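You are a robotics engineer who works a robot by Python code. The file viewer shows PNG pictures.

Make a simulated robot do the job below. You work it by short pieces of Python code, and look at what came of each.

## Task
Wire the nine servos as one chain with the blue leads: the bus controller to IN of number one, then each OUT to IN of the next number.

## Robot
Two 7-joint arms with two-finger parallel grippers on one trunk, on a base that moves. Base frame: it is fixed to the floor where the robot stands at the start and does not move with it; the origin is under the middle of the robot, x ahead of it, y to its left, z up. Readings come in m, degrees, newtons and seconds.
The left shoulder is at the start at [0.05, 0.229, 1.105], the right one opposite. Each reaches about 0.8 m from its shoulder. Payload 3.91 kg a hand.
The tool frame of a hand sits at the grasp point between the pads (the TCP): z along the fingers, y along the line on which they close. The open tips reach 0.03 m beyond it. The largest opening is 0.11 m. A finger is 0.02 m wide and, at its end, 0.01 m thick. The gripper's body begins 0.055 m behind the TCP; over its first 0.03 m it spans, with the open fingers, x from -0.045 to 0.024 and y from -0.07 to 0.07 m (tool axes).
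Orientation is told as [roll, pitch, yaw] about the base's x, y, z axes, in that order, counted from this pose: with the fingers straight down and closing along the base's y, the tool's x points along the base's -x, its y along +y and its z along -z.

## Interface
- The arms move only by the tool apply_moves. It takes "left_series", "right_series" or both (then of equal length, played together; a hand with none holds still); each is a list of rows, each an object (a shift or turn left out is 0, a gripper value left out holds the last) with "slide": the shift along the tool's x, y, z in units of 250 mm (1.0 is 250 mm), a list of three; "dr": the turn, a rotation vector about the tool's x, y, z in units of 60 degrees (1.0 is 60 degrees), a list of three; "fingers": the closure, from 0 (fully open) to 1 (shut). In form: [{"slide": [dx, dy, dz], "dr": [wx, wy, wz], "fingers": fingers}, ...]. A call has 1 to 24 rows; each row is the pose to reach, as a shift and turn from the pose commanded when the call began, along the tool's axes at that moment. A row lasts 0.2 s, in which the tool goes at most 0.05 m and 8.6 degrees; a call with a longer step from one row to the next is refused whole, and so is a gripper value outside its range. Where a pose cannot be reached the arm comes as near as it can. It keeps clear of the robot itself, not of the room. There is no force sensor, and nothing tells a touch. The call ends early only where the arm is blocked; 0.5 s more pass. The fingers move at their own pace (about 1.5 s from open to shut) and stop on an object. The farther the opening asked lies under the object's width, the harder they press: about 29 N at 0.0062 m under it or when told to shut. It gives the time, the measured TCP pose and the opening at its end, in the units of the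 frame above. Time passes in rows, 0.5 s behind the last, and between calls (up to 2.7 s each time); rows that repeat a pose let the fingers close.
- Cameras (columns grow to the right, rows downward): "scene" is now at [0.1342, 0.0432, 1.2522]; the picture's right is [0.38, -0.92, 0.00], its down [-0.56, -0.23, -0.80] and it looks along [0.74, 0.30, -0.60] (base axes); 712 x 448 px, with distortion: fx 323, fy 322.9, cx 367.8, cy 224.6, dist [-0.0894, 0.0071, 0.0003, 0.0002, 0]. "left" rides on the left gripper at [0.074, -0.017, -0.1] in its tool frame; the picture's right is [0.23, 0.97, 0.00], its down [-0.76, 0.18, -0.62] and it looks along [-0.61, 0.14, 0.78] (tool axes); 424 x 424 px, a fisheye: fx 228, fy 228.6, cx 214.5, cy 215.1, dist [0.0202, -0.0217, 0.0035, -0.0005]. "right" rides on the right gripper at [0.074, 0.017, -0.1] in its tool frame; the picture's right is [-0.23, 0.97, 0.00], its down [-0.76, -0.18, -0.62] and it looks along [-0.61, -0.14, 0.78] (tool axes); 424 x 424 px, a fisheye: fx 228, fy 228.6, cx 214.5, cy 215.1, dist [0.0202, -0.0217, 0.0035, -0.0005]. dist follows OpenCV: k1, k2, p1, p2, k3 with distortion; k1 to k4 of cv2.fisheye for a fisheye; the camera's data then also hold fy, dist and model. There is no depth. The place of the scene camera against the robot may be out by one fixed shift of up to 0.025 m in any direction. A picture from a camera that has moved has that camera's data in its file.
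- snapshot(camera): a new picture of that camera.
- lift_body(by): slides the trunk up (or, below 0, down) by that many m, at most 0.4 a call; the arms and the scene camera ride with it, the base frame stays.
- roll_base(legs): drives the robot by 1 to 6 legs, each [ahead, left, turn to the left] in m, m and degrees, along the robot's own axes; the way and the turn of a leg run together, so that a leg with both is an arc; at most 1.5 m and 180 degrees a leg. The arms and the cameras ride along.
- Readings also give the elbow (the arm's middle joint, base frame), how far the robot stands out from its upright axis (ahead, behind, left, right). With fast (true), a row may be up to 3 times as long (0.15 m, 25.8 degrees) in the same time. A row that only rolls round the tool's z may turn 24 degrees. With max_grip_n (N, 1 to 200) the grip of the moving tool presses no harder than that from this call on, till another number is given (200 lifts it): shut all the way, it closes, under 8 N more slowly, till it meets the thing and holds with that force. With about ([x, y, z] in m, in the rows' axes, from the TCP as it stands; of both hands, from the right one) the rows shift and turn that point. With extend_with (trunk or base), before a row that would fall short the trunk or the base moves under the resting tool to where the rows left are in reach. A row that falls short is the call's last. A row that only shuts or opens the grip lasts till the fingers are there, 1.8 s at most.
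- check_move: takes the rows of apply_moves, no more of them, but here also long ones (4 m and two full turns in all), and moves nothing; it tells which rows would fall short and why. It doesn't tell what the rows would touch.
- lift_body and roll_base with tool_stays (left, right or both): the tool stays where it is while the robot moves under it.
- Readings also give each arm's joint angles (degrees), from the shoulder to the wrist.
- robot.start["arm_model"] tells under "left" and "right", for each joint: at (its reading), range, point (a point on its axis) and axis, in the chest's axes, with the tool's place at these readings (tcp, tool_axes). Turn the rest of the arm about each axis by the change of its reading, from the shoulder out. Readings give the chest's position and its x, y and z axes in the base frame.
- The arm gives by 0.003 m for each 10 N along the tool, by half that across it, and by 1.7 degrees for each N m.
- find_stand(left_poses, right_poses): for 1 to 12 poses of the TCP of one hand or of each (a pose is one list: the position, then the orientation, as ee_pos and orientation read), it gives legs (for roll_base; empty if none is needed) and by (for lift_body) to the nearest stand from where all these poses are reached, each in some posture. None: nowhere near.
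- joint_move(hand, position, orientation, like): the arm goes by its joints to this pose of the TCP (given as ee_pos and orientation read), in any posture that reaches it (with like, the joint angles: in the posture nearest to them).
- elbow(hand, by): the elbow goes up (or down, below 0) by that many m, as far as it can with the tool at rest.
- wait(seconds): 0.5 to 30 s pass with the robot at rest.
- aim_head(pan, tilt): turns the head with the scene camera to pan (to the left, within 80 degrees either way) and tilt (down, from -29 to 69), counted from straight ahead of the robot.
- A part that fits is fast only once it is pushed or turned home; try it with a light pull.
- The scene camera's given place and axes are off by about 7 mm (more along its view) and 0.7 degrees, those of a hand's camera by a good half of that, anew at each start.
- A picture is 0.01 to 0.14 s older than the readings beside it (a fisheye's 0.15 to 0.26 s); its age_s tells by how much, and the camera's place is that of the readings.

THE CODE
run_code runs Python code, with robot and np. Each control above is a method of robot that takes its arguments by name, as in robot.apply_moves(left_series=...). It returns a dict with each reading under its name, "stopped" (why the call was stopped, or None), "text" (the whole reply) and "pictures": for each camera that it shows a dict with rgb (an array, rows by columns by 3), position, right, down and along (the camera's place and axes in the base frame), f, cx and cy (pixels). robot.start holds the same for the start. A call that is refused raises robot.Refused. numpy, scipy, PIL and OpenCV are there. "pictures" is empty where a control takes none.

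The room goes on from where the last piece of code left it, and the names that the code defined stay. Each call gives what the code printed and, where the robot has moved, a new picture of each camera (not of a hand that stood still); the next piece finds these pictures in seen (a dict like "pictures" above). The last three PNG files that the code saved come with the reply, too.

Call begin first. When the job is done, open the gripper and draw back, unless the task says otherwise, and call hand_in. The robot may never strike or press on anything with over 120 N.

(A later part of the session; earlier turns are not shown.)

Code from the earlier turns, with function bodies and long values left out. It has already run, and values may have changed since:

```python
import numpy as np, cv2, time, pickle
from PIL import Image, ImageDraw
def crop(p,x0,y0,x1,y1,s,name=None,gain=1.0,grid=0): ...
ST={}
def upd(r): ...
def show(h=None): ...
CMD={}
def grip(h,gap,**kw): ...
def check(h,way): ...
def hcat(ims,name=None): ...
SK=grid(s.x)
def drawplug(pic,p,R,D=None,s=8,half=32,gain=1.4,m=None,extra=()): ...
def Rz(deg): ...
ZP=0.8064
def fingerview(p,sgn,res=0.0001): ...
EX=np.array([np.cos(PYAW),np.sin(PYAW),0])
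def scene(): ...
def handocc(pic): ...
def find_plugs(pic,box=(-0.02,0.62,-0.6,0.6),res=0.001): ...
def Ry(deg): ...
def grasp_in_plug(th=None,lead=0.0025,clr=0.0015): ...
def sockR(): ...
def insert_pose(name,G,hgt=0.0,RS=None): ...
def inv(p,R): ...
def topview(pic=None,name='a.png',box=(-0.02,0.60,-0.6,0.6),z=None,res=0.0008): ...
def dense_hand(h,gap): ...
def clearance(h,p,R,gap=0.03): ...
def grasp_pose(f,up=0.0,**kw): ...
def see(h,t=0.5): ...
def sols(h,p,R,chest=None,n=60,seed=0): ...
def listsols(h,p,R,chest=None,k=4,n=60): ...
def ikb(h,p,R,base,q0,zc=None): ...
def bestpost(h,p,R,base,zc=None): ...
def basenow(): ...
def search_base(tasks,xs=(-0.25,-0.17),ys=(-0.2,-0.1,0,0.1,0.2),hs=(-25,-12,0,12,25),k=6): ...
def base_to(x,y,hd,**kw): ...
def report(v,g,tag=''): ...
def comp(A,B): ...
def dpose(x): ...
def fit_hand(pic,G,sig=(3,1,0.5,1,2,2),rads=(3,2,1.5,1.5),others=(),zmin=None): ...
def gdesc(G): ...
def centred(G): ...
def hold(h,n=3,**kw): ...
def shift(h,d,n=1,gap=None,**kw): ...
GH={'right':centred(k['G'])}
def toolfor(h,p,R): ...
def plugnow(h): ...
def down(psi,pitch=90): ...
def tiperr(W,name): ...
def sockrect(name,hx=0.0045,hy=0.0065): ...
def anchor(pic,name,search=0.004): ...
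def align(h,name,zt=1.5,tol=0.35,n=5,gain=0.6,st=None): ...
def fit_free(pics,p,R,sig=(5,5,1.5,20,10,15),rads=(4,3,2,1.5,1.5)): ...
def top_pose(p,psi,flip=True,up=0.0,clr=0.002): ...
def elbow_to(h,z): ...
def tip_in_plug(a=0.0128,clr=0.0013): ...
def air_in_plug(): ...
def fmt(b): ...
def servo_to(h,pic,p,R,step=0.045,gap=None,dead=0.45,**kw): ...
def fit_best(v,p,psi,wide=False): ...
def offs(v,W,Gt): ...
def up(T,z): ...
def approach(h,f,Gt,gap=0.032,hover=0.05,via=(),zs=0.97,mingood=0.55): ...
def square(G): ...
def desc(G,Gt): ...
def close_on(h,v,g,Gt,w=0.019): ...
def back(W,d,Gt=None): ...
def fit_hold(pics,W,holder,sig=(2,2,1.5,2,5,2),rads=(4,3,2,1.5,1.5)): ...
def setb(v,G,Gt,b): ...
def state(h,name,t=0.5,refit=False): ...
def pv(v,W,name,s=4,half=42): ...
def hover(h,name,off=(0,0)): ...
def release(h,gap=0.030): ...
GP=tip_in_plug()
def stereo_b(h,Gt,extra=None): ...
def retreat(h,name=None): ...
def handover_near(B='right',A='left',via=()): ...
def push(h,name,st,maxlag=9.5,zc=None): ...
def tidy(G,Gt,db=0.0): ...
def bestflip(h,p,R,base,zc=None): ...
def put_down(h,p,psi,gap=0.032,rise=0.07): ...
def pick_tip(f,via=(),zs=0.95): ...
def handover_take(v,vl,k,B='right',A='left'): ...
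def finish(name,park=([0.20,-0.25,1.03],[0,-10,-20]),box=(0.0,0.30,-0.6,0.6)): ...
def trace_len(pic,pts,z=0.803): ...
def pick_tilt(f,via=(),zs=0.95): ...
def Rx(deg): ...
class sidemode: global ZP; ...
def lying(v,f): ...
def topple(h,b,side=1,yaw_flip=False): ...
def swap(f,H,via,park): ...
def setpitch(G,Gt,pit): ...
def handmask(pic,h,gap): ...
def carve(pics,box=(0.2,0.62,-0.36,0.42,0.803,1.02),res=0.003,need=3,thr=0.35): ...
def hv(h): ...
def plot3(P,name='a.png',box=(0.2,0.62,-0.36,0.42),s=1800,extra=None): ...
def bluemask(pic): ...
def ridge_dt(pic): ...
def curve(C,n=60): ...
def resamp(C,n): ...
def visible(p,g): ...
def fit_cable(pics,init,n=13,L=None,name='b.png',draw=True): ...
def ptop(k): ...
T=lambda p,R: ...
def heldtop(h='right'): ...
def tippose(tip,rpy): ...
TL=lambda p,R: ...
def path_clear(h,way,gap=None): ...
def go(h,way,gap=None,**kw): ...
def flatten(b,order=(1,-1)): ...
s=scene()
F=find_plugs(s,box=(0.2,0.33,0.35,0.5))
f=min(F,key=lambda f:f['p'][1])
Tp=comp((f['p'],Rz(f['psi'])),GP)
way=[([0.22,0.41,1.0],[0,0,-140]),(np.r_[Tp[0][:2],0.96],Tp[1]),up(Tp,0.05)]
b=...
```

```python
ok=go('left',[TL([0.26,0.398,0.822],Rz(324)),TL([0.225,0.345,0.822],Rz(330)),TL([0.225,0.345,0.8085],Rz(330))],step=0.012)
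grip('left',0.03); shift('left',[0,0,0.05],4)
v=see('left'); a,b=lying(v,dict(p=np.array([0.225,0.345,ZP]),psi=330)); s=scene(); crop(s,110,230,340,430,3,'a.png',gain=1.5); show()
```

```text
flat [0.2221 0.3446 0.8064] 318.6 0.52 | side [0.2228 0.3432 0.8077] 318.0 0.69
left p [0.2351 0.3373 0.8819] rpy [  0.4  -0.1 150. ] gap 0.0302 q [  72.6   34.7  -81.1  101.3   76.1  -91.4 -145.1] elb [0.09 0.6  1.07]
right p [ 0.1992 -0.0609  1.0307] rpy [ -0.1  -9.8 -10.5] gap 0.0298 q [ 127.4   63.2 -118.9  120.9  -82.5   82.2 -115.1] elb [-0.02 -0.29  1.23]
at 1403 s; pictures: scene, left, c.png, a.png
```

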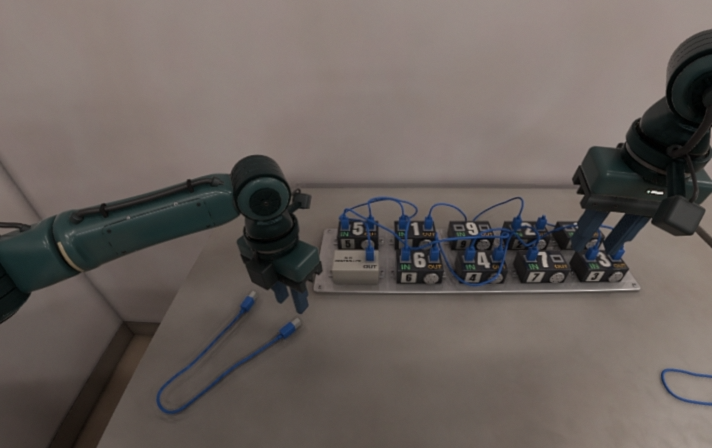

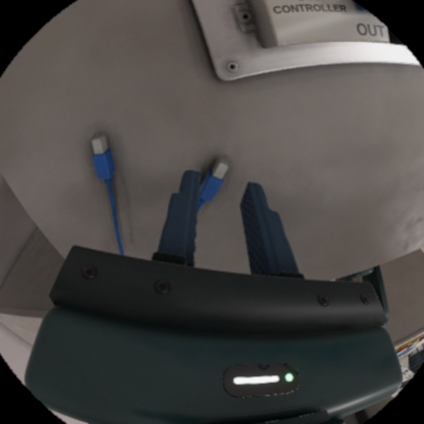

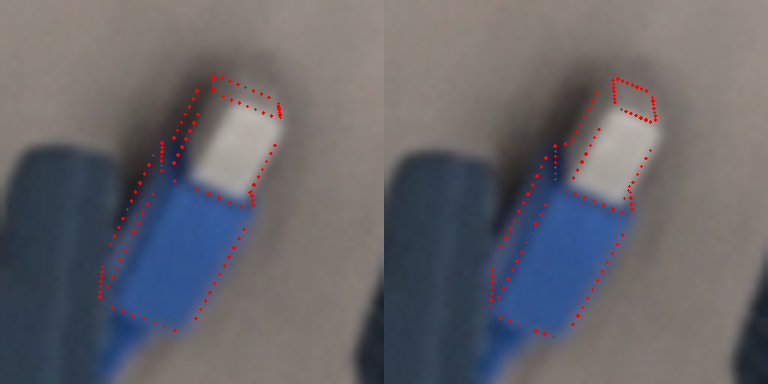

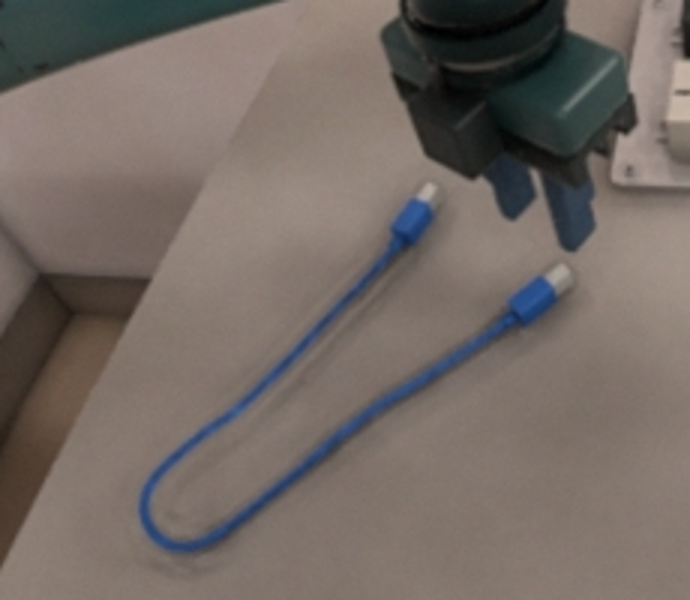

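```python
a=flatten(b,order=(1,)); print(a is not None); show()
```

```text
start [-0.2158 -0.7858  1.0841]
flat [0.2288 0.3508 0.8064] 313.5 0.69 | side [0.2293 0.3492 0.8077] 308.2 0.42
True
left p [0.2404 0.3415 0.8813] rpy [ -0.1   0.4 137.6] gap 0.0317 q [  73.2   35.1  -81.7  100.7   76.1  -90.7 -158.3] elb [0.09 0.6  1.07]
right p [ 0.1992 -0.0609  1.0307] rpy [ -0.1  -9.8 -10.5] gap 0.0298 q [ 127.4   63.2 -118.9  120.9  -82.5   82.2 -115.1] elb [-0.03 -0.29  1.23]
at 1416 s; pictures: scene, left, c.png
```

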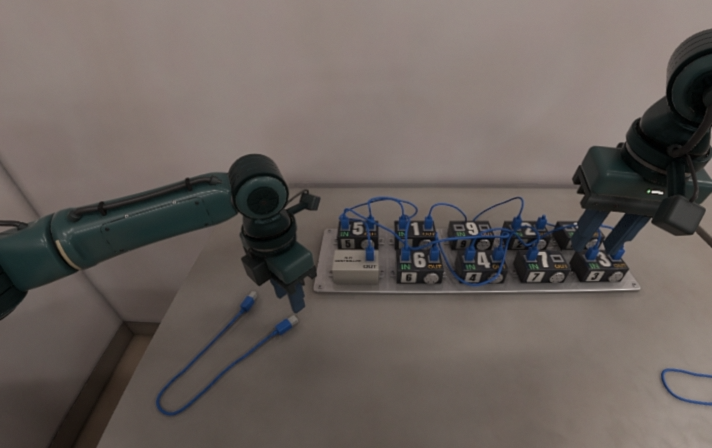

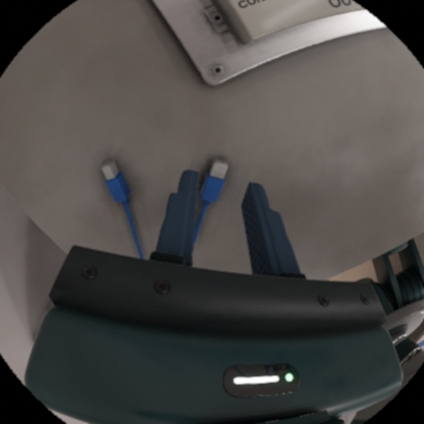

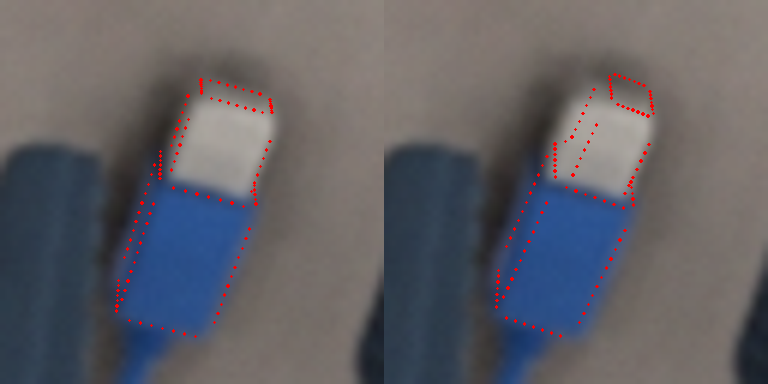

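```python
r=pick_tip(a,zs=0.885)
if r:
    ok=go('left',[TL([0.225,0.345,0.85],down(320,0)),TL([0.21,0.27,0.88],down(350,5)),TL([0.21,0.20,0.89],down(20,10))],step=0.025)
    s=scene(); crop(s,110,200,500,440,2.4,'b.png',gain=1.5)
show()
```

```text
posture (12, [84, 33, -105, 98, 83, -73, -160])
hover 0 [0.2295 0.3503 0.8064] 312.9 0.71
 at 0.014 0 [0.229  0.3512 0.8064] 312.8 0.74 [ 0.2  0.1 13.4 -0.3 -0.   0.5]
 at 0.0 0 [0.2286 0.3505 0.8064] 312.3 0.7 [-0.5  1.   1.4  0.   0.4  0.5]
 again 0.6 [0.2 0.1 0.3 0.  0.4 0.3]
closed gap 0.0107 in hand [-0.29 -0.28 -0.2   0.04 -0.18  0.21] 0.73
left p [0.2246 0.2054 0.9121] rpy [  -0.2  -10.2 -160.2] gap 0.0107 q [ 73.7  12.3 -76.8  85.1  83.5 -98.  -89.4] elb [0.13 0.49 1.06]
right p [ 0.1993 -0.0608  1.0308] rpy [ -0.1  -9.8 -10.5] gap 0.0298 q [ 127.4   63.1 -118.9  120.9  -82.5   82.2 -115.1] elb [-0.03 -0.29  1.23]
at 1427 s; pictures: scene, left, a.png, b.png
```

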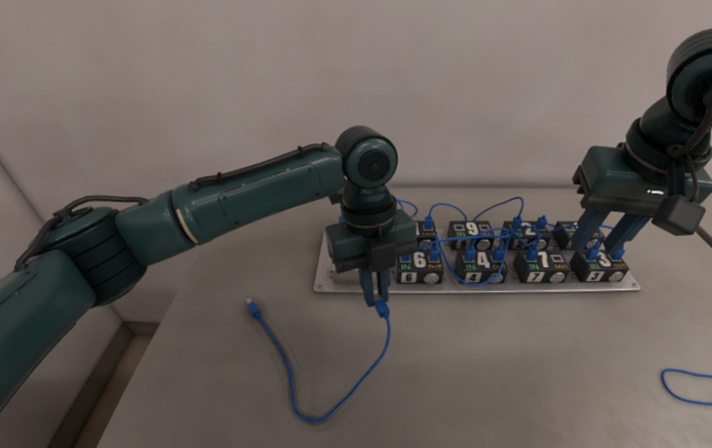

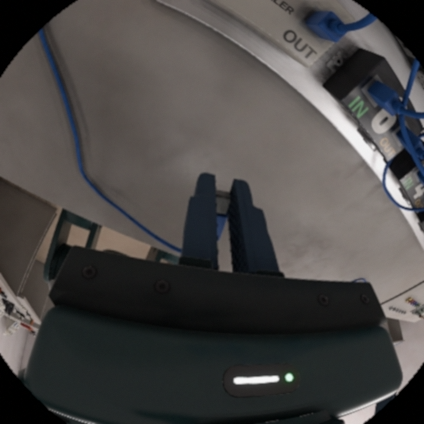

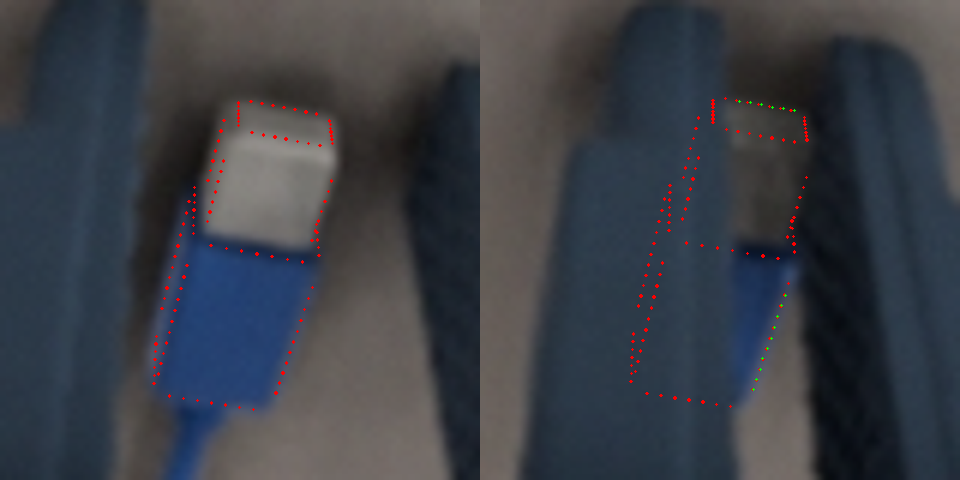

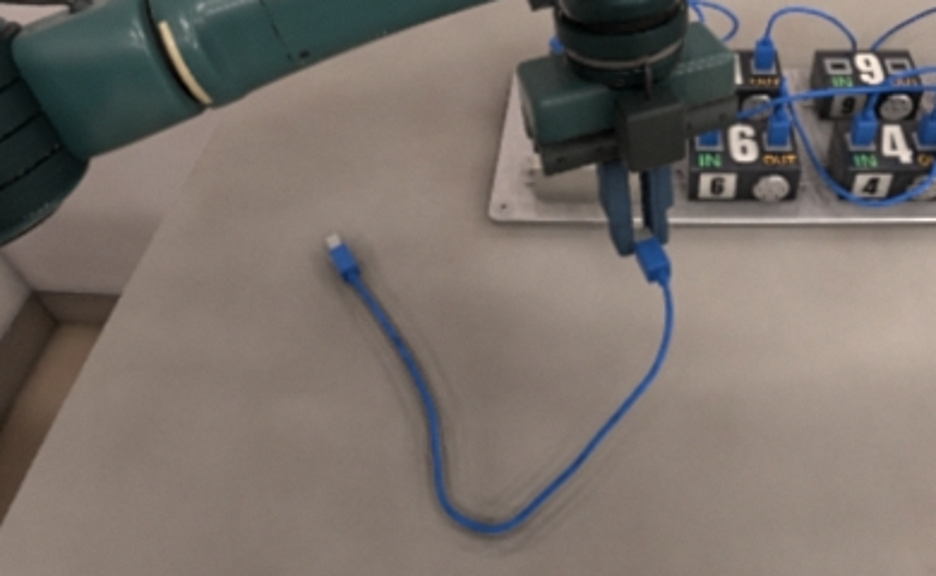

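```python
ok=go('left',[TL([0.20,0.19,0.90],down(70,20))],step=0.025)
base_to(-0.21,-0.03,0); upd(robot.lift_body(by=float(1.13-ST['chest'][2]),tool_stays='left')); CMD.clear()
ok=ok and go('left',[TL([0.19,-0.05,0.90],down(122,25))],step=0.025)
s=scene(); crop(s,110,200,500,440,2.4,'b.png',gain=1.5)
if ok:
    r=handover_near()
    if r:
        I=handover_take(*r)
        if I is not None:
            I.save('a.png'); go('left',[([0.14,0.22,1.03],[0,0,-60])])
show()
```

```text
base [-0.2101 -0.0321  0.634 ] 1.1457
 hand-over [ 1.11  0.41  0.05  0.65  0.86 -0.47] 0.98 [-23.   -1.3  44.   -1.2  -1.1   0.6]
 hand-over [ 1.26  0.6   0.1   0.36  1.27 -0.43] 1.0 [-8.1 -0.  18.2  0.3 -0.3 -0.4]
 hand-over [ 1.69  1.19 -0.32  1.98 -0.2   0.37] 0.93 [-0.5  0.4  2.8 -1.4  1.6 -0.6]
 hand-over [ 1.58  1.19 -0.28  2.2  -0.28  0.35] 0.96 [ 0.6  0.3 -0.1 -1.6  1.6 -0.5]
prior [-0.33  0.    0.99  0.   -1.62  0.  ]
mono [-0.46  0.18  1.14 -0.04 -1.75  0.04] 0.49
with left [-1.75 -0.09  2.72 -0.1  -1.5  -0.15] 0.48
set [-1.46 -0.03  2.4  -0.01 -1.62  0.05] 0.5192307692307693
left p [0.1392 0.222  1.0313] rpy [ -0.4   0.1 -59.8] gap 0.0316 q [  85.7   63.   -65.1  125.1  101.2 -108.3    3.1] elb [-0.01  0.47  1.12]
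right p [ 0.2027 -0.0712  0.9215] rpy [ -0.8  38.5 -58.8] gap 0.014 q [ 100.4   32.7 -114.9   96.3  -42.1   56.8  -79.3] elb [ 0.12 -0.41  1.17]
at 1452 s; pictures: scene, right, left, b.png, a.png
```

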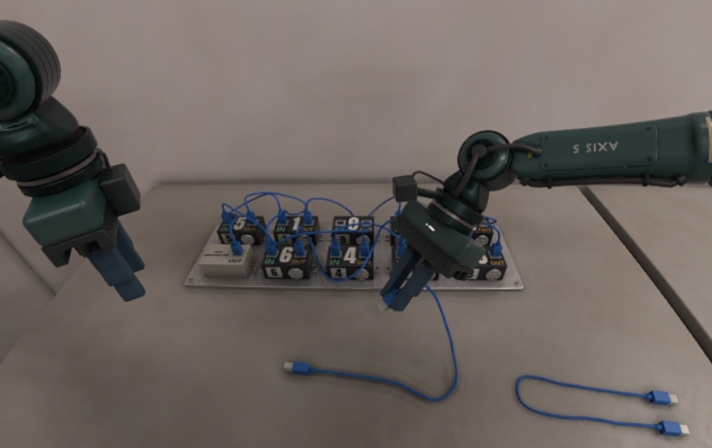

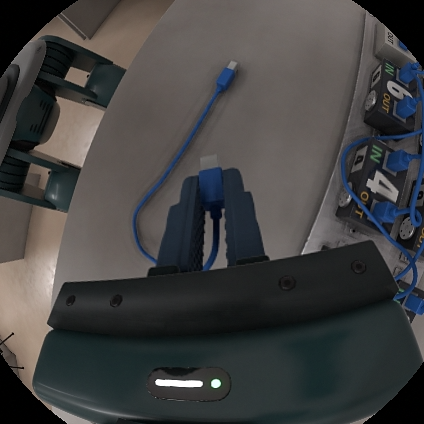

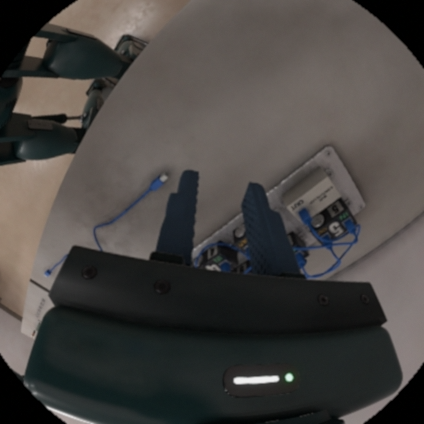

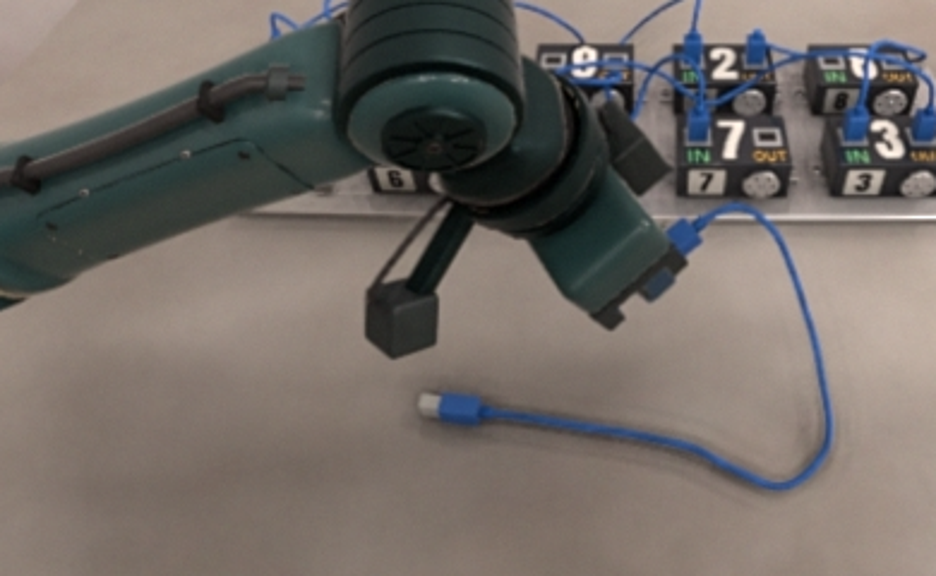

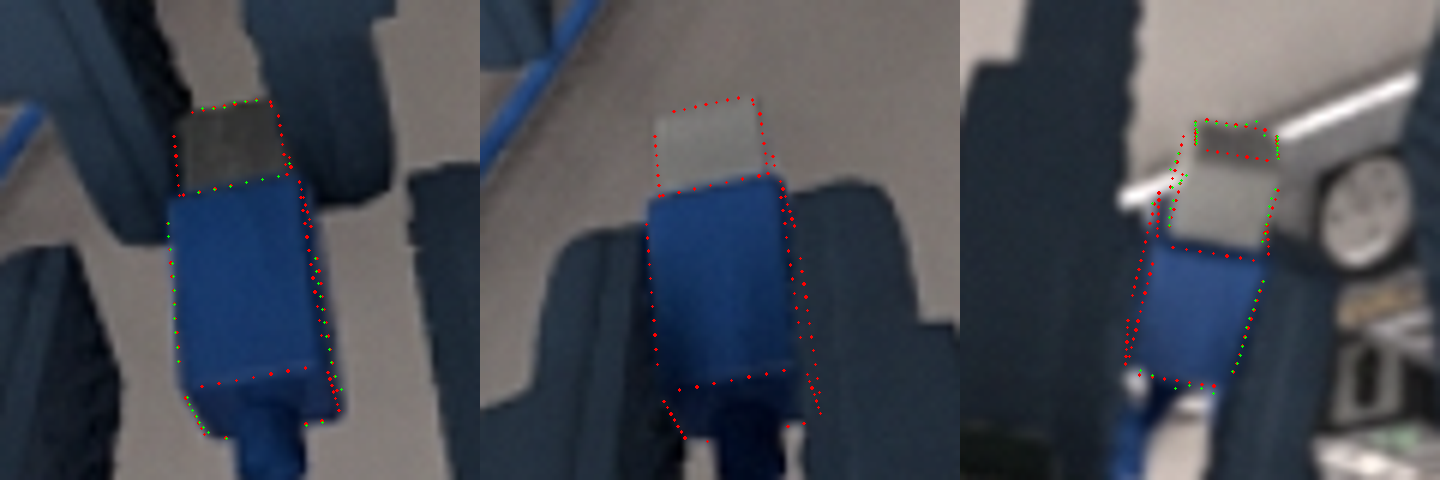

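```python
print(clearance('right',*T(SK['7o'],sockR()),gap=0.014))
ok=go('right',[T([0.22,-0.09,0.92],down(140,65)),T([0.26,-0.13,0.91],down(179,90)),T(SK['7o']-EX*0.02+[0,0,0.045],sockR()),T(SK['7o']+[0,0,0.04],sockR())],step=0.025)
print(ok); v,W,e=state('right','7o',refit=True); hcat([pv(v,W,'7o'),crop(v,60,0,400,290,2.6,gain=1.4)],'a.png'); show()
```

```text
[0.0021 0.0808 0.1078]
True
  loc 16 tip [ 0.2   0.44 26.9 ] [ 0.16 -0.17  0.08] gap 0.014  slip -0.01 good 0.52
left p [0.1387 0.2219 1.0306] rpy [ -0.2   0.  -59.7] gap 0.0316 q [  85.3   63.   -65.2  125.4  100.6 -107.9    3.2] elb [-0.01  0.47  1.12]
right p [ 0.3248 -0.1323  0.9183] rpy [  0.2 -26.7  -1. ] gap 0.014 q [ 111.7   24.2 -125.8  101.2 -104.2   54.8  -95.4] elb [ 0.12 -0.37  1.23]
at 1458 s; pictures: scene, right, a.png
```

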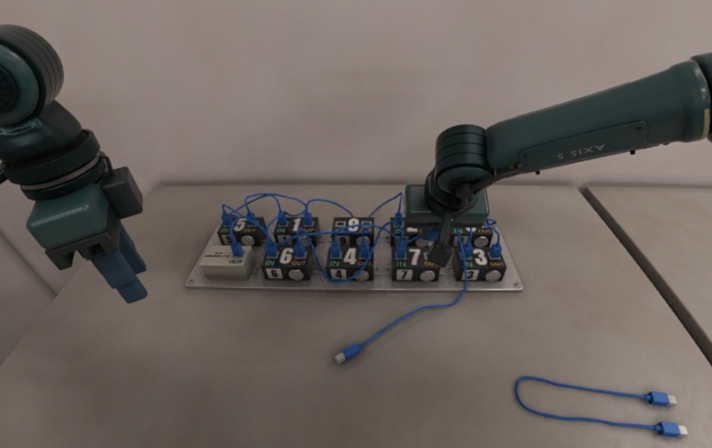

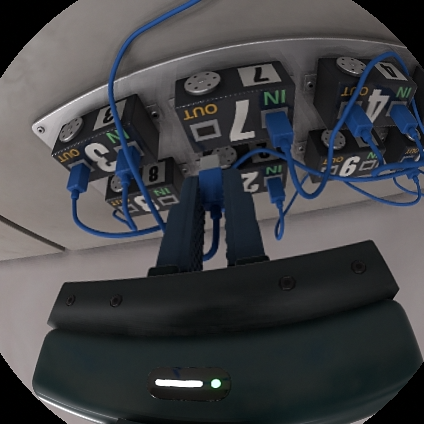

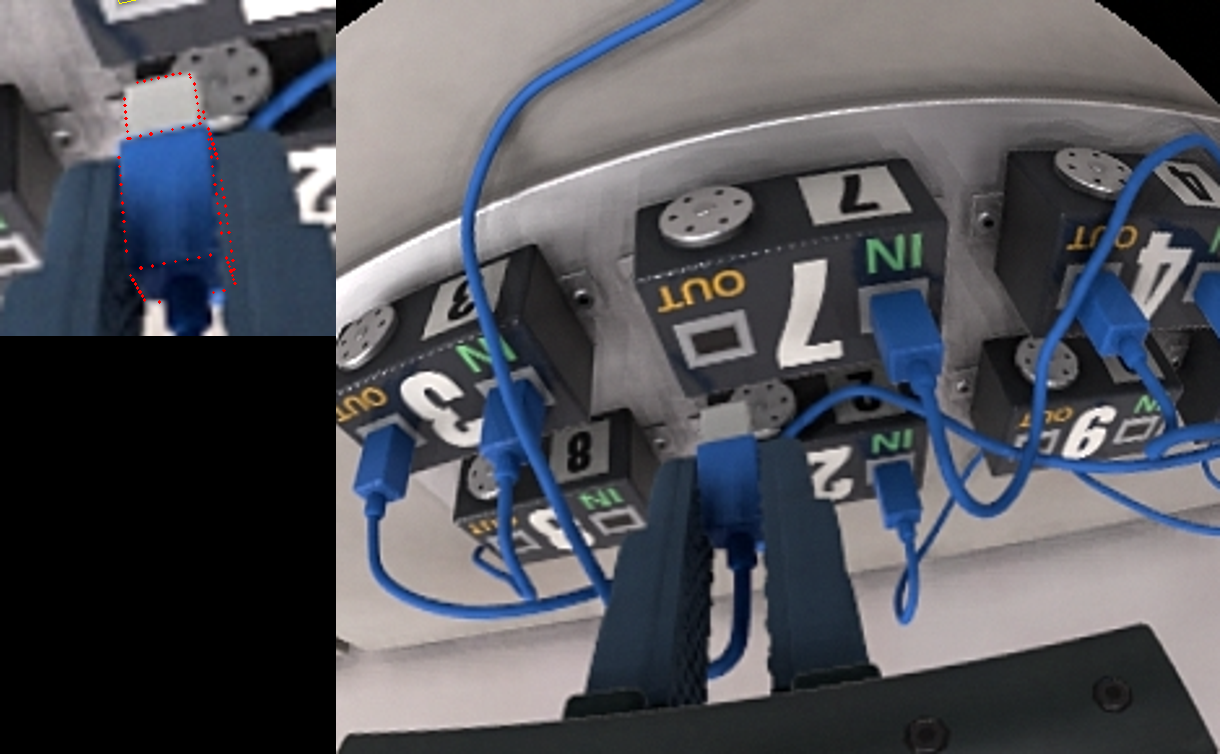

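```python
finish('7o',park=([0.20,-0.30,1.03],[0,-10,-10]),box=(0.0,0.3,-0.2,0.3))
show()
```

```text
loc 13 tip [-0.55 -0.29 10.8 ] [ 0.16 -0.14  0.1 ] gap 0.014  slip -0.08 good 0.58
  loc 11 tip [-0.74  0.37  3.16] [ 0.16 -0.16  0.1 ] gap 0.014  slip 0.01 good 0.65
  loc 11 tip [0.29 0.38 2.26] [ 0.15 -0.15  0.1 ] gap 0.014 
  loc 7 tip [ 0.12  0.18 -1.99] [-0.07 -0.02 -0.05] gap 0.014  slip -0.08 good 0.72
  loc 11 tip [ 0.18  0.16 -4.18] [-0.17 -0.08 -0.04] gap 0.014  slip -0.01 good 0.78
  loc 11 tip [ 0.19  0.2  -7.66] [-0.2  -0.39 -0.1 ] gap 0.014  slip -0.04 good 0.85
  loc 11 tip [ 0.15  0.23 -8.41] [-0.24 -0.45 -0.08] gap 0.014  slip -0.07 good 0.84
  loc 9 tip [  0.2    0.23 -12.62] [-0.19 -0.24 -0.09] gap 0.014  slip 0.25 good 0.65
  loc 10 tip [  0.15   0.22 -12.84] [-0.17 -0.29 -0.11] gap 0.014  slip 0.40 good 0.60
  loc 10 tip [  0.18   0.22 -12.89] [-0.09 -0.45 -0.01] gap 0.014  slip 0.37 good 0.70
lag 8.0 depth -13.26 home True
  loc 9 tip [  0.15   0.23 -12.82] [-0.12  0.19 -0.02] gap 0.014  slip 0.43 good 0.55
holds under a light pull True
7o seated True
[ 0.1782 -0.0038  0.8064] 134.4 0.53
left p [0.1383 0.2217 1.0318] rpy [ -0.2   0.  -59.7] gap 0.0316 q [  85.1   63.   -65.3  125.5  100.5 -107.8    3.2] elb [-0.01  0.47  1.13]
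right p [ 0.2019 -0.2986  1.029 ] rpy [  0.3 -10.  -10.1] gap 0.0301 q [ 130.    62.  -119.8  120.5  -80.5   82.1 -115.2] elb [-0.02 -0.52  1.23]
at 1479 s; pictures: scene, right, a.png, b.png
```

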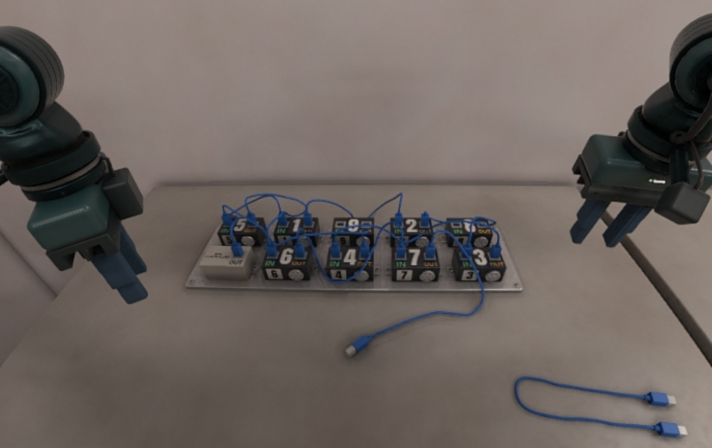

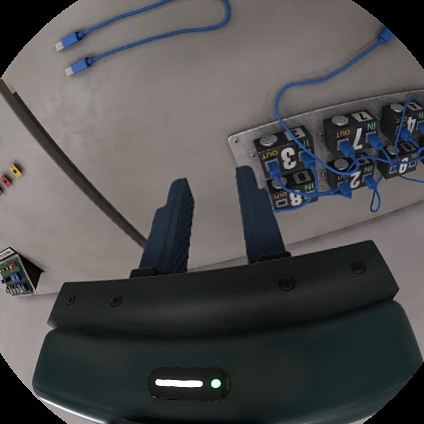

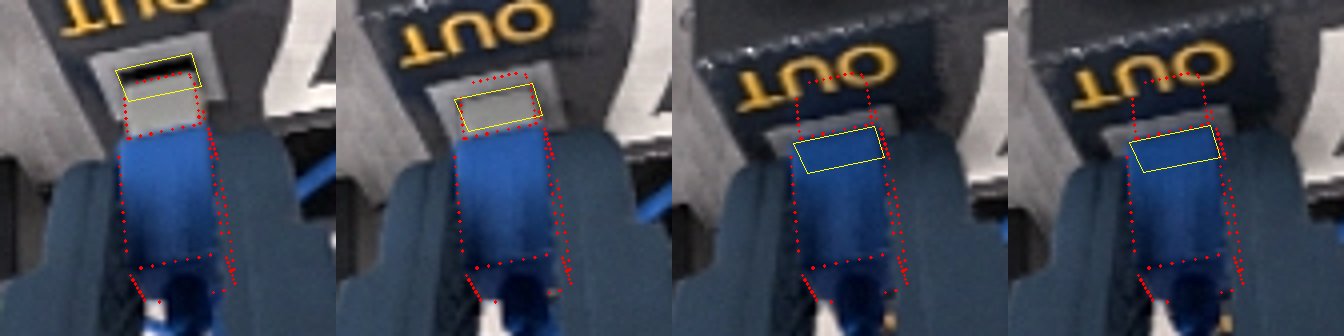

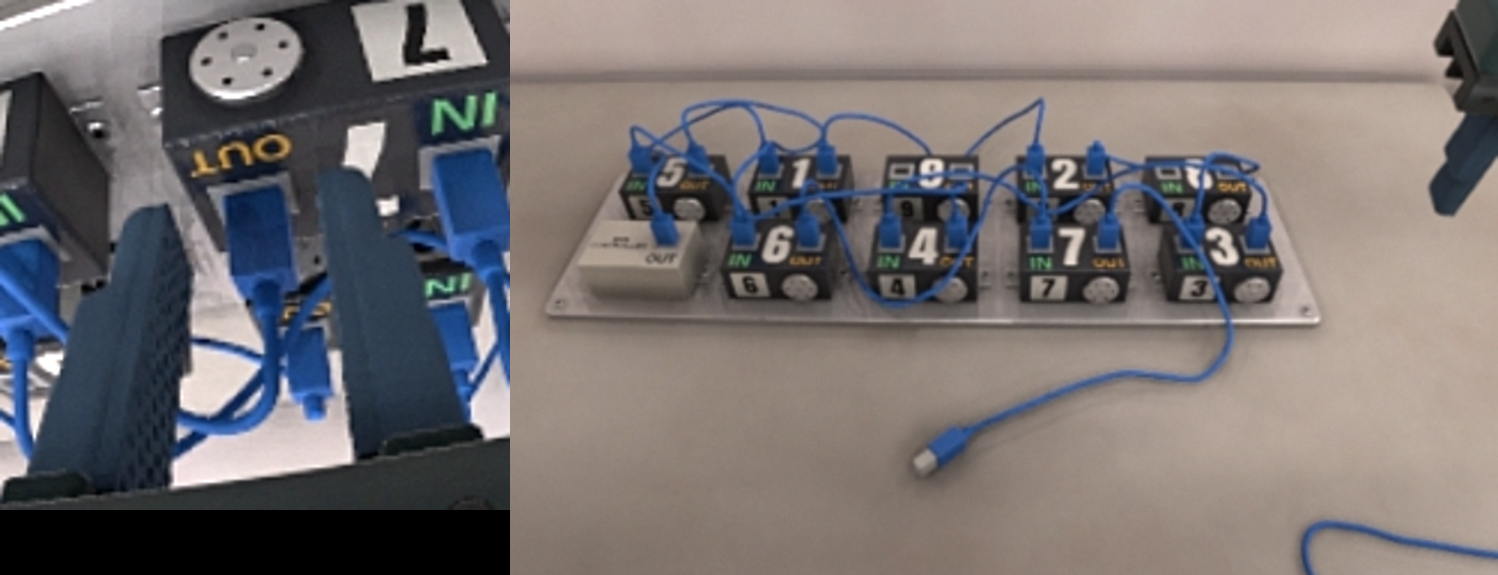

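```python
V=[scene(),hv('right')]
for p,r in (([0.36,-0.33,1.0],[0,5,30]),([0.40,-0.16,1.03],[0,15,-20])):
    if go('right',[(p,r)],gap=0.09): V.append(hv('right'))
print([v['loc'] for v in V])
go('right',[([0.20,-0.30,1.03],[0,-10,-10])],gap=0.03)
C3=fit_cable(V,[ptop('3i'),(0.35,-0.202,0.90),(0.39,-0.215,0.885),(0.425,-0.26,0.865),(0.45,-0.285,0.835),(0.475,-0.25,0.82),(0.46,-0.19,0.845),(0.435,-0.15,0.875),ptop('2o')],n=17,L=0.39,name='a.png')
C4=fit_cable(V,[ptop('3o'),(0.335,-0.235,0.91),(0.355,-0.19,0.915),(0.38,-0.15,0.885),(0.39,-0.12,0.855),(0.37,-0.07,0.87),(0.355,-0.02,0.90),(0.34,0.02,0.905),ptop('4i')],n=17,L=0.39,name='b.png')
hcat([crop(v,60,20,360,260,2.3,gain=1.5) for v in V[2:]],'c.png')
```

```text
NOT REACHED 0 right hand would fall short: row 1 (row 1: joint 7 at its end (1 is at the shoulder); short by 0.026 m and 7.0 degrees; another posture of the arm reaches the last pose; with extend_with the robot looks for a place from which the rows are in reach)
[33, 15, 24]
len 0.389
[[0.332, -0.198, 0.88], [0.345, -0.201, 0.899], [0.365, -0.207, 0.897], [0.385, -0.219, 0.89], [0.401, -0.232, 0.88], [0.414, -0.247, 0.868], [0.424, -0.264, 0.856], [0.433, -0.281, 0.843], [0.446, -0.289, 0.827], [0.461, -0.278, 0.811], [0.463, -0.254, 0.815], [0.461, -0.229, 0.821], [0.455, -0.204, 0.827], [0.448, -0.18, 0.833], [0.441, -0.159, 0.845], [0.428, -0.14, 0.858], [0.422, -0.135, 0.88]]
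len 0.388
[[0.331, -0.25, 0.88], [0.335, -0.243, 0.901], [0.342, -0.224, 0.91], [0.35, -0.203, 0.911], [0.359, -0.182, 0.907], [0.371, -0.165, 0.895], [0.382, -0.15, 0.88], [0.391, -0.136, 0.859], [0.39, -0.118, 0.841], [0.38, -0.096, 0.839], [0.373, -0.078, 0.854], [0.37, -0.06, 0.874], [0.367, -0.038, 0.889], [0.361, -0.016, 0.896], [0.352, 0.004, 0.902], [0.343, 0.025, 0.899], [0.337, 0.034, 0.88]]
at 1486 s; pictures: scene, right, a.png, b.png, c.png
```

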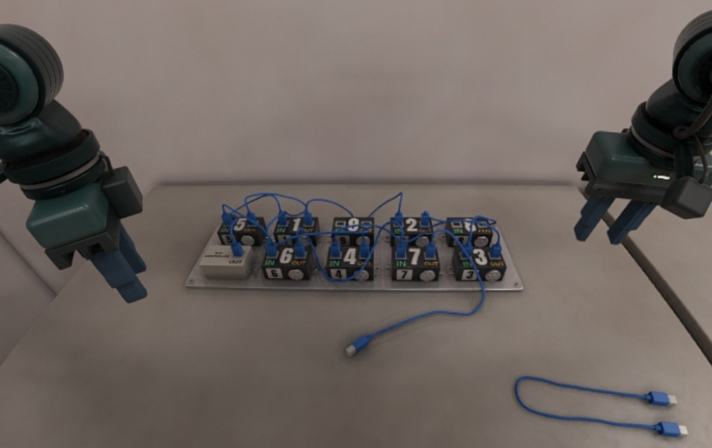

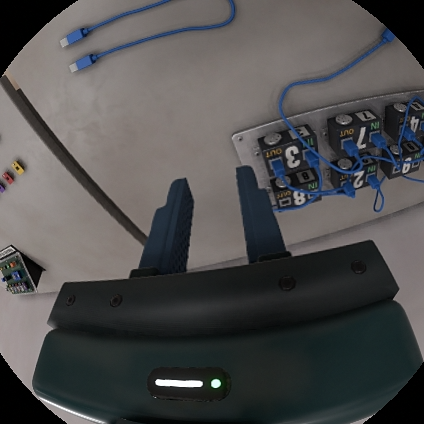

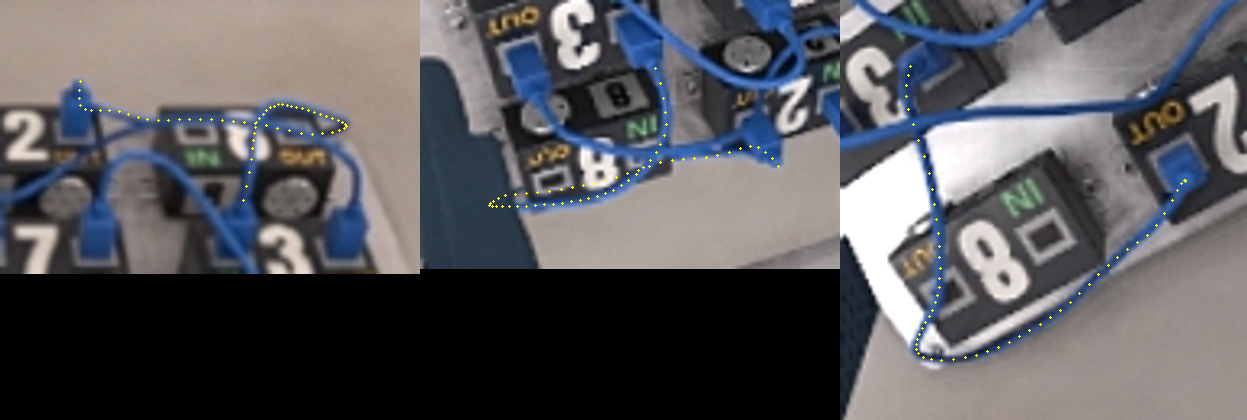

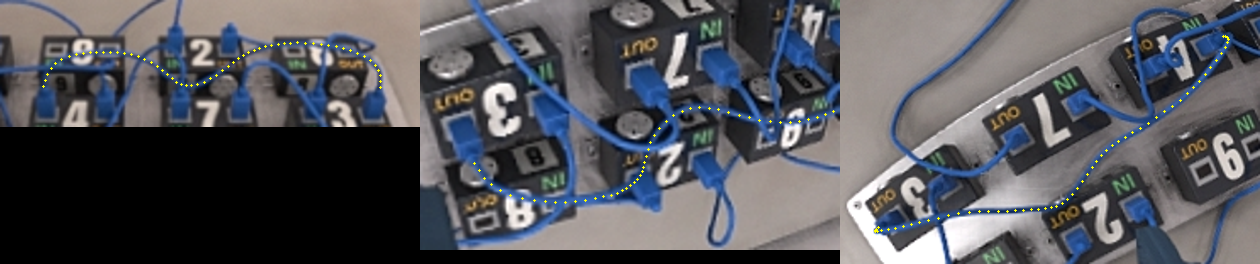

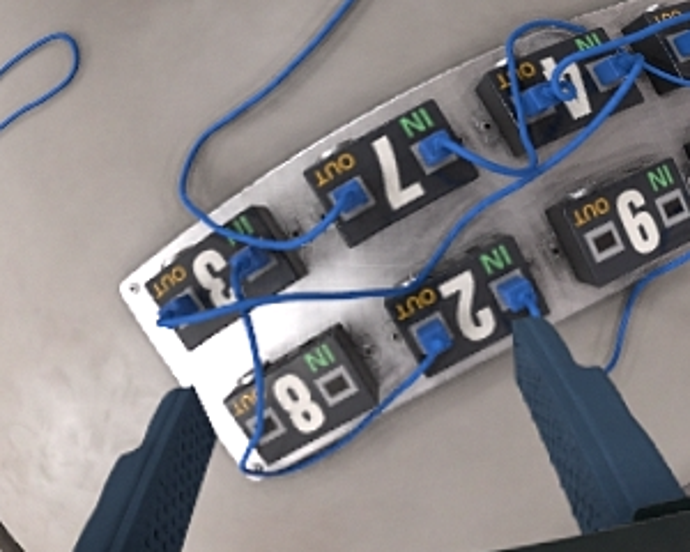

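```python
s=scene(); f=find_plugs(s,box=(0.05,0.27,-0.1,0.15))[0]; print(f['p'],f['psi'])
Tp=comp((f['p'],Rz(f['psi'])),GP)
if go('left',[(np.r_[Tp[0][:2],0.98],Tp[1]),up(Tp,0.05)],gap=0.032):
    v=see('left'); a,b=lying(v,f); Image.open('c.png').save('b.png')
    if b['good']>a['good']+0.08 and b['good']>0.5: a=flatten(b); print(a is not None)
show()
```

```text
[ 0.1796 -0.0027  0.8064] 124.5265624053202
flat [ 0.1785 -0.005   0.8064] 130.4 0.41 | side [ 0.177  -0.0041  0.8077] 129.0 0.46
left p [0.1716 0.0071 0.8784] rpy [ -0.1   0.  -55.2] gap 0.0316 q [ 76.4  23.2 -87.3 108.4  77.3 -91.4  28.8] elb [0.12 0.3  1.06]
right p [ 0.2034 -0.3032  1.0308] rpy [ 0.2 -9.7 -9.9] gap 0.0305 q [ 132.    61.7 -122.5  119.7  -79.8   81.3 -116.6] elb [-0.03 -0.53  1.24]
at 1489 s; pictures: scene, left, c.png, b.png
```

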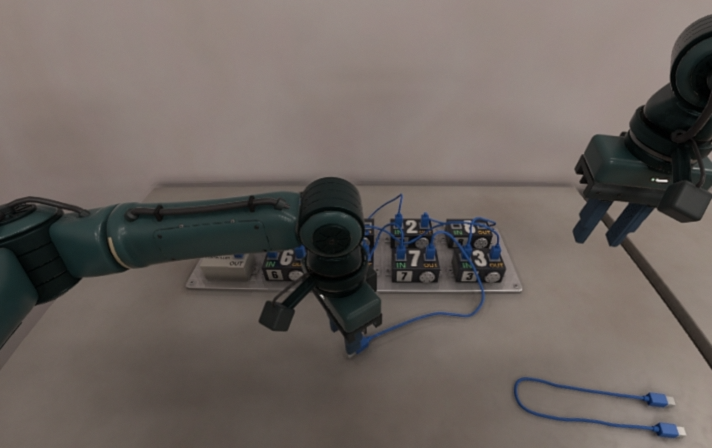

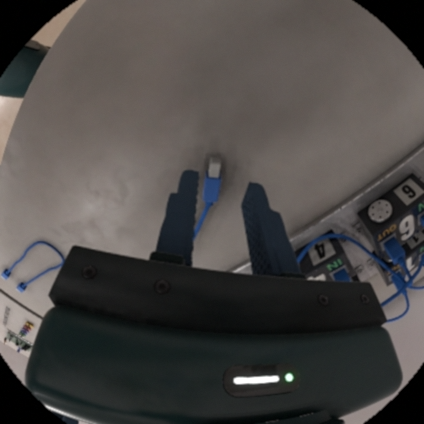

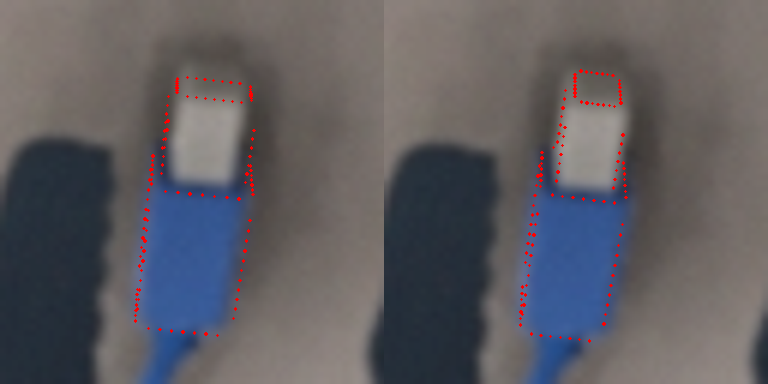

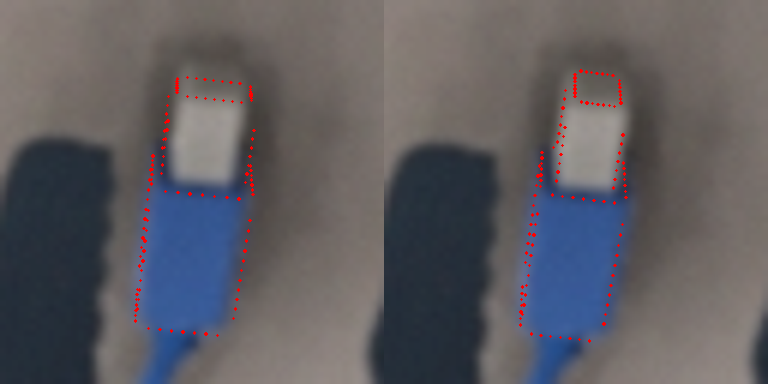

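```python
a=flatten(b,order=(1,)); print(a is not None); show()
```

```text
start [-0.1175 -0.3046 -0.4   ]
flat [ 0.1674 -0.0174  0.8064] 121.8 0.61 | side [ 0.1675 -0.0155  0.8077] 120.0 0.41
True
left p [0.16   0.001  0.8813] rpy [ -0.2   0.  -50.7] gap 0.0315 q [ 76.9  22.1 -87.2 110.2  78.  -92.1  36.2] elb [0.13 0.3  1.06]
right p [ 0.2034 -0.3032  1.0308] rpy [  0.1  -9.8 -10.1] gap 0.0305 q [ 132.3   61.6 -122.2  119.5  -79.3   81.8 -116.8] elb [-0.03 -0.53  1.23]
at 1502 s; pictures: scene, left, c.png
```

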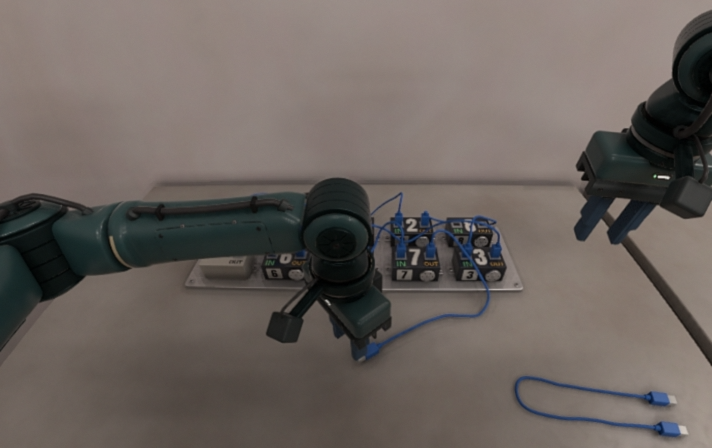

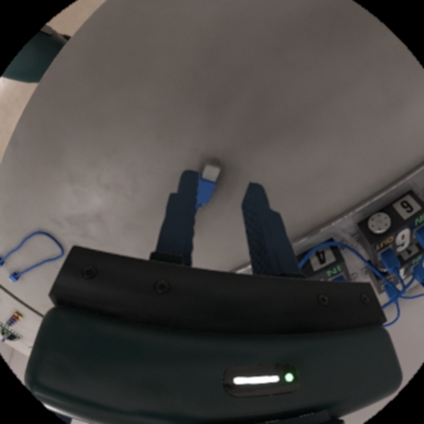

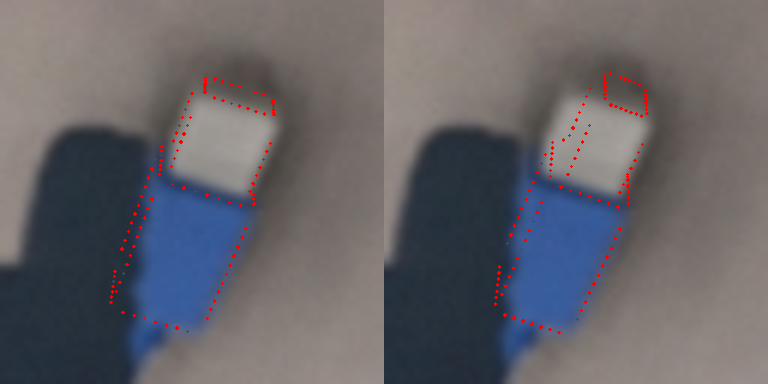

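```python
print(swap(a,[([0.185,-0.05,0.90],down(122,25))],(),([0.14,0.22,1.03],[0,0,-60])))
show()
```

```text
posture (38, [86, 19, -106, 106, 81, -75, 31])
hover 0 [ 0.167  -0.0177  0.8064] 121.5 0.67
 at 0.014 0 [ 0.1675 -0.0185  0.8064] 121.7 0.64 [ 0.9  0.8 15.   0.   0.2 -0. ]
 at 0.0 0 [ 0.1672 -0.018   0.8064] 121.2 0.75 [0.3 0.7 0.1 0.  0.1 0.5]
closed gap 0.0105 in hand [-0.15 -0.27 -0.09  0.04  0.22  0.32] 0.71
 hand-over [ 0.55 -0.11  0.05 -0.08  0.47  0.47] 1.0 [-24.3   0.4  45.1  -0.1  -0.3  -0.5]
 hand-over [ 0.57 -0.19  0.2  -0.08 -0.31  0.43] 0.98 [-8.9  1.5 17.6  0.2  0.9 -0.3]
 hand-over [ 1.11  0.21 -0.35  0.84 -0.19  0.65] 0.92 [ 0.4 -1.   2.3 -0.9 -0.2 -0.1]
 hand-over [ 1.45  0.6  -0.51  2.39 -0.85  1.49] 0.98 [-0.4  0.5  0.3 -2.5  0.5 -0.9]
prior [ 0.51  0.    0.03  0.   -0.53  0.  ]
mono [ 0.42  0.17  0.12  0.02 -0.32  0.02] 0.6
with left [-0.46  0.76  1.15 -0.08 -0.35  0.26] 0.46
set [-0.23  0.36  0.95  0.03 -0.4  -0.08] 0.6
True
left p [0.1376 0.2217 1.0313] rpy [  0.   -0.3 -60.3] gap 0.0315 q [  89.3   63.9  -70.3  125.7  101.2 -105.3    2.4] elb [-0.01  0.47  1.14]
right p [ 0.1978 -0.0717  0.921 ] rpy [ -0.5  40.5 -58.2] gap 0.0141 q [ 100.4   33.1 -116.3   97.1  -39.6   55.4  -82.3] elb [ 0.11 -0.41  1.17]
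at 1527 s; pictures: scene, right, left, a.png
```

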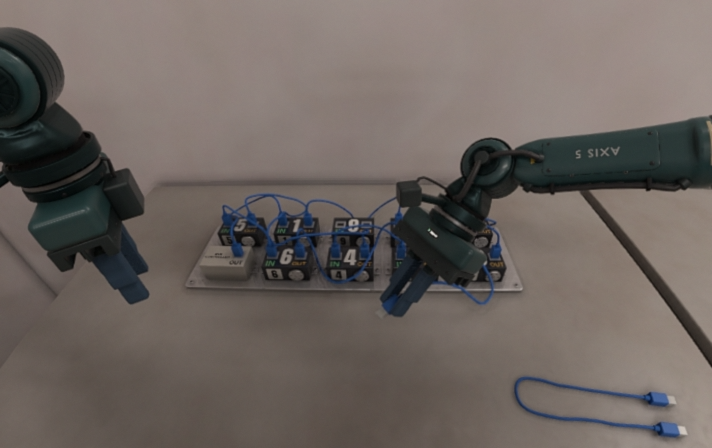

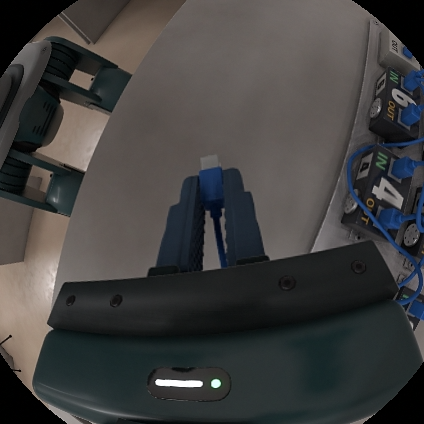

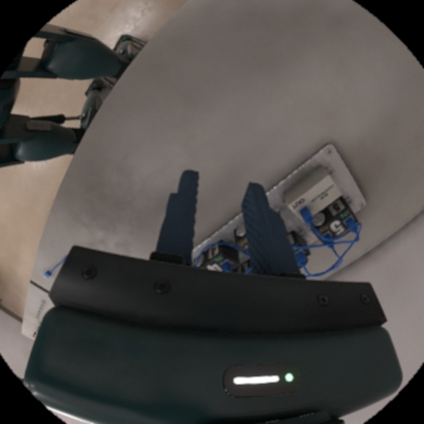

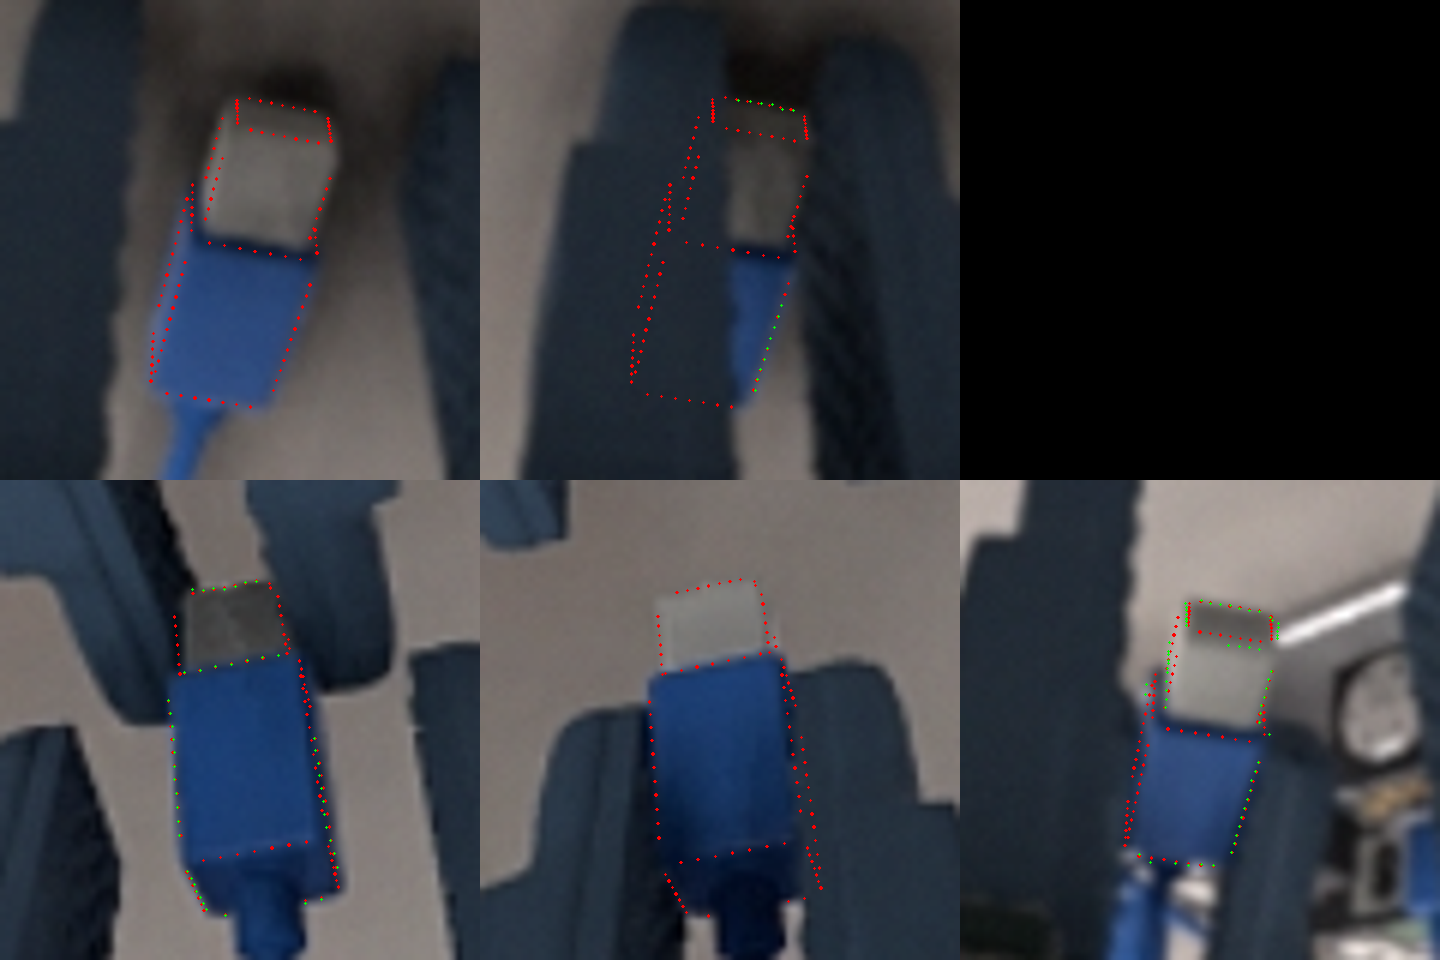

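```python
ok=go('right',[T([0.19,-0.08,1.0],down(130,35)),T([0.23,-0.11,1.11],down(145,55))],step=0.03)
if ok:
    base_to(-0.17,-0.10,0)
    way=[T([0.37,-0.15,1.16],down(160,70))]; print(check('right',way)); ok=go('right',way,step=0.03)
s=scene(); show(); print(ST['chest'][2]); crop(s,280,0,620,330,2.6,'a.png',gain=1.4)
```

```text
base [-0.17   -0.1011  0.5451] 1.1313
every row is in reach
left p [0.1797 0.1519 1.0312] rpy [  0.1  -0.2 -60.2] gap 0.0315 q [  89.5   63.6  -70.3  125.5  101.1 -105.4    2.6] elb [0.03 0.4  1.14]
right p [ 0.3716 -0.1508  1.1965] rpy [  0.   -5.5 -20.1] gap 0.0141 q [ 126.4    5.4 -108.3   51.2  -58.3  100.  -116.4] elb [ 0.14 -0.34  1.31]
1.1313
at 1533 s; pictures: scene, right, left, a.png
```

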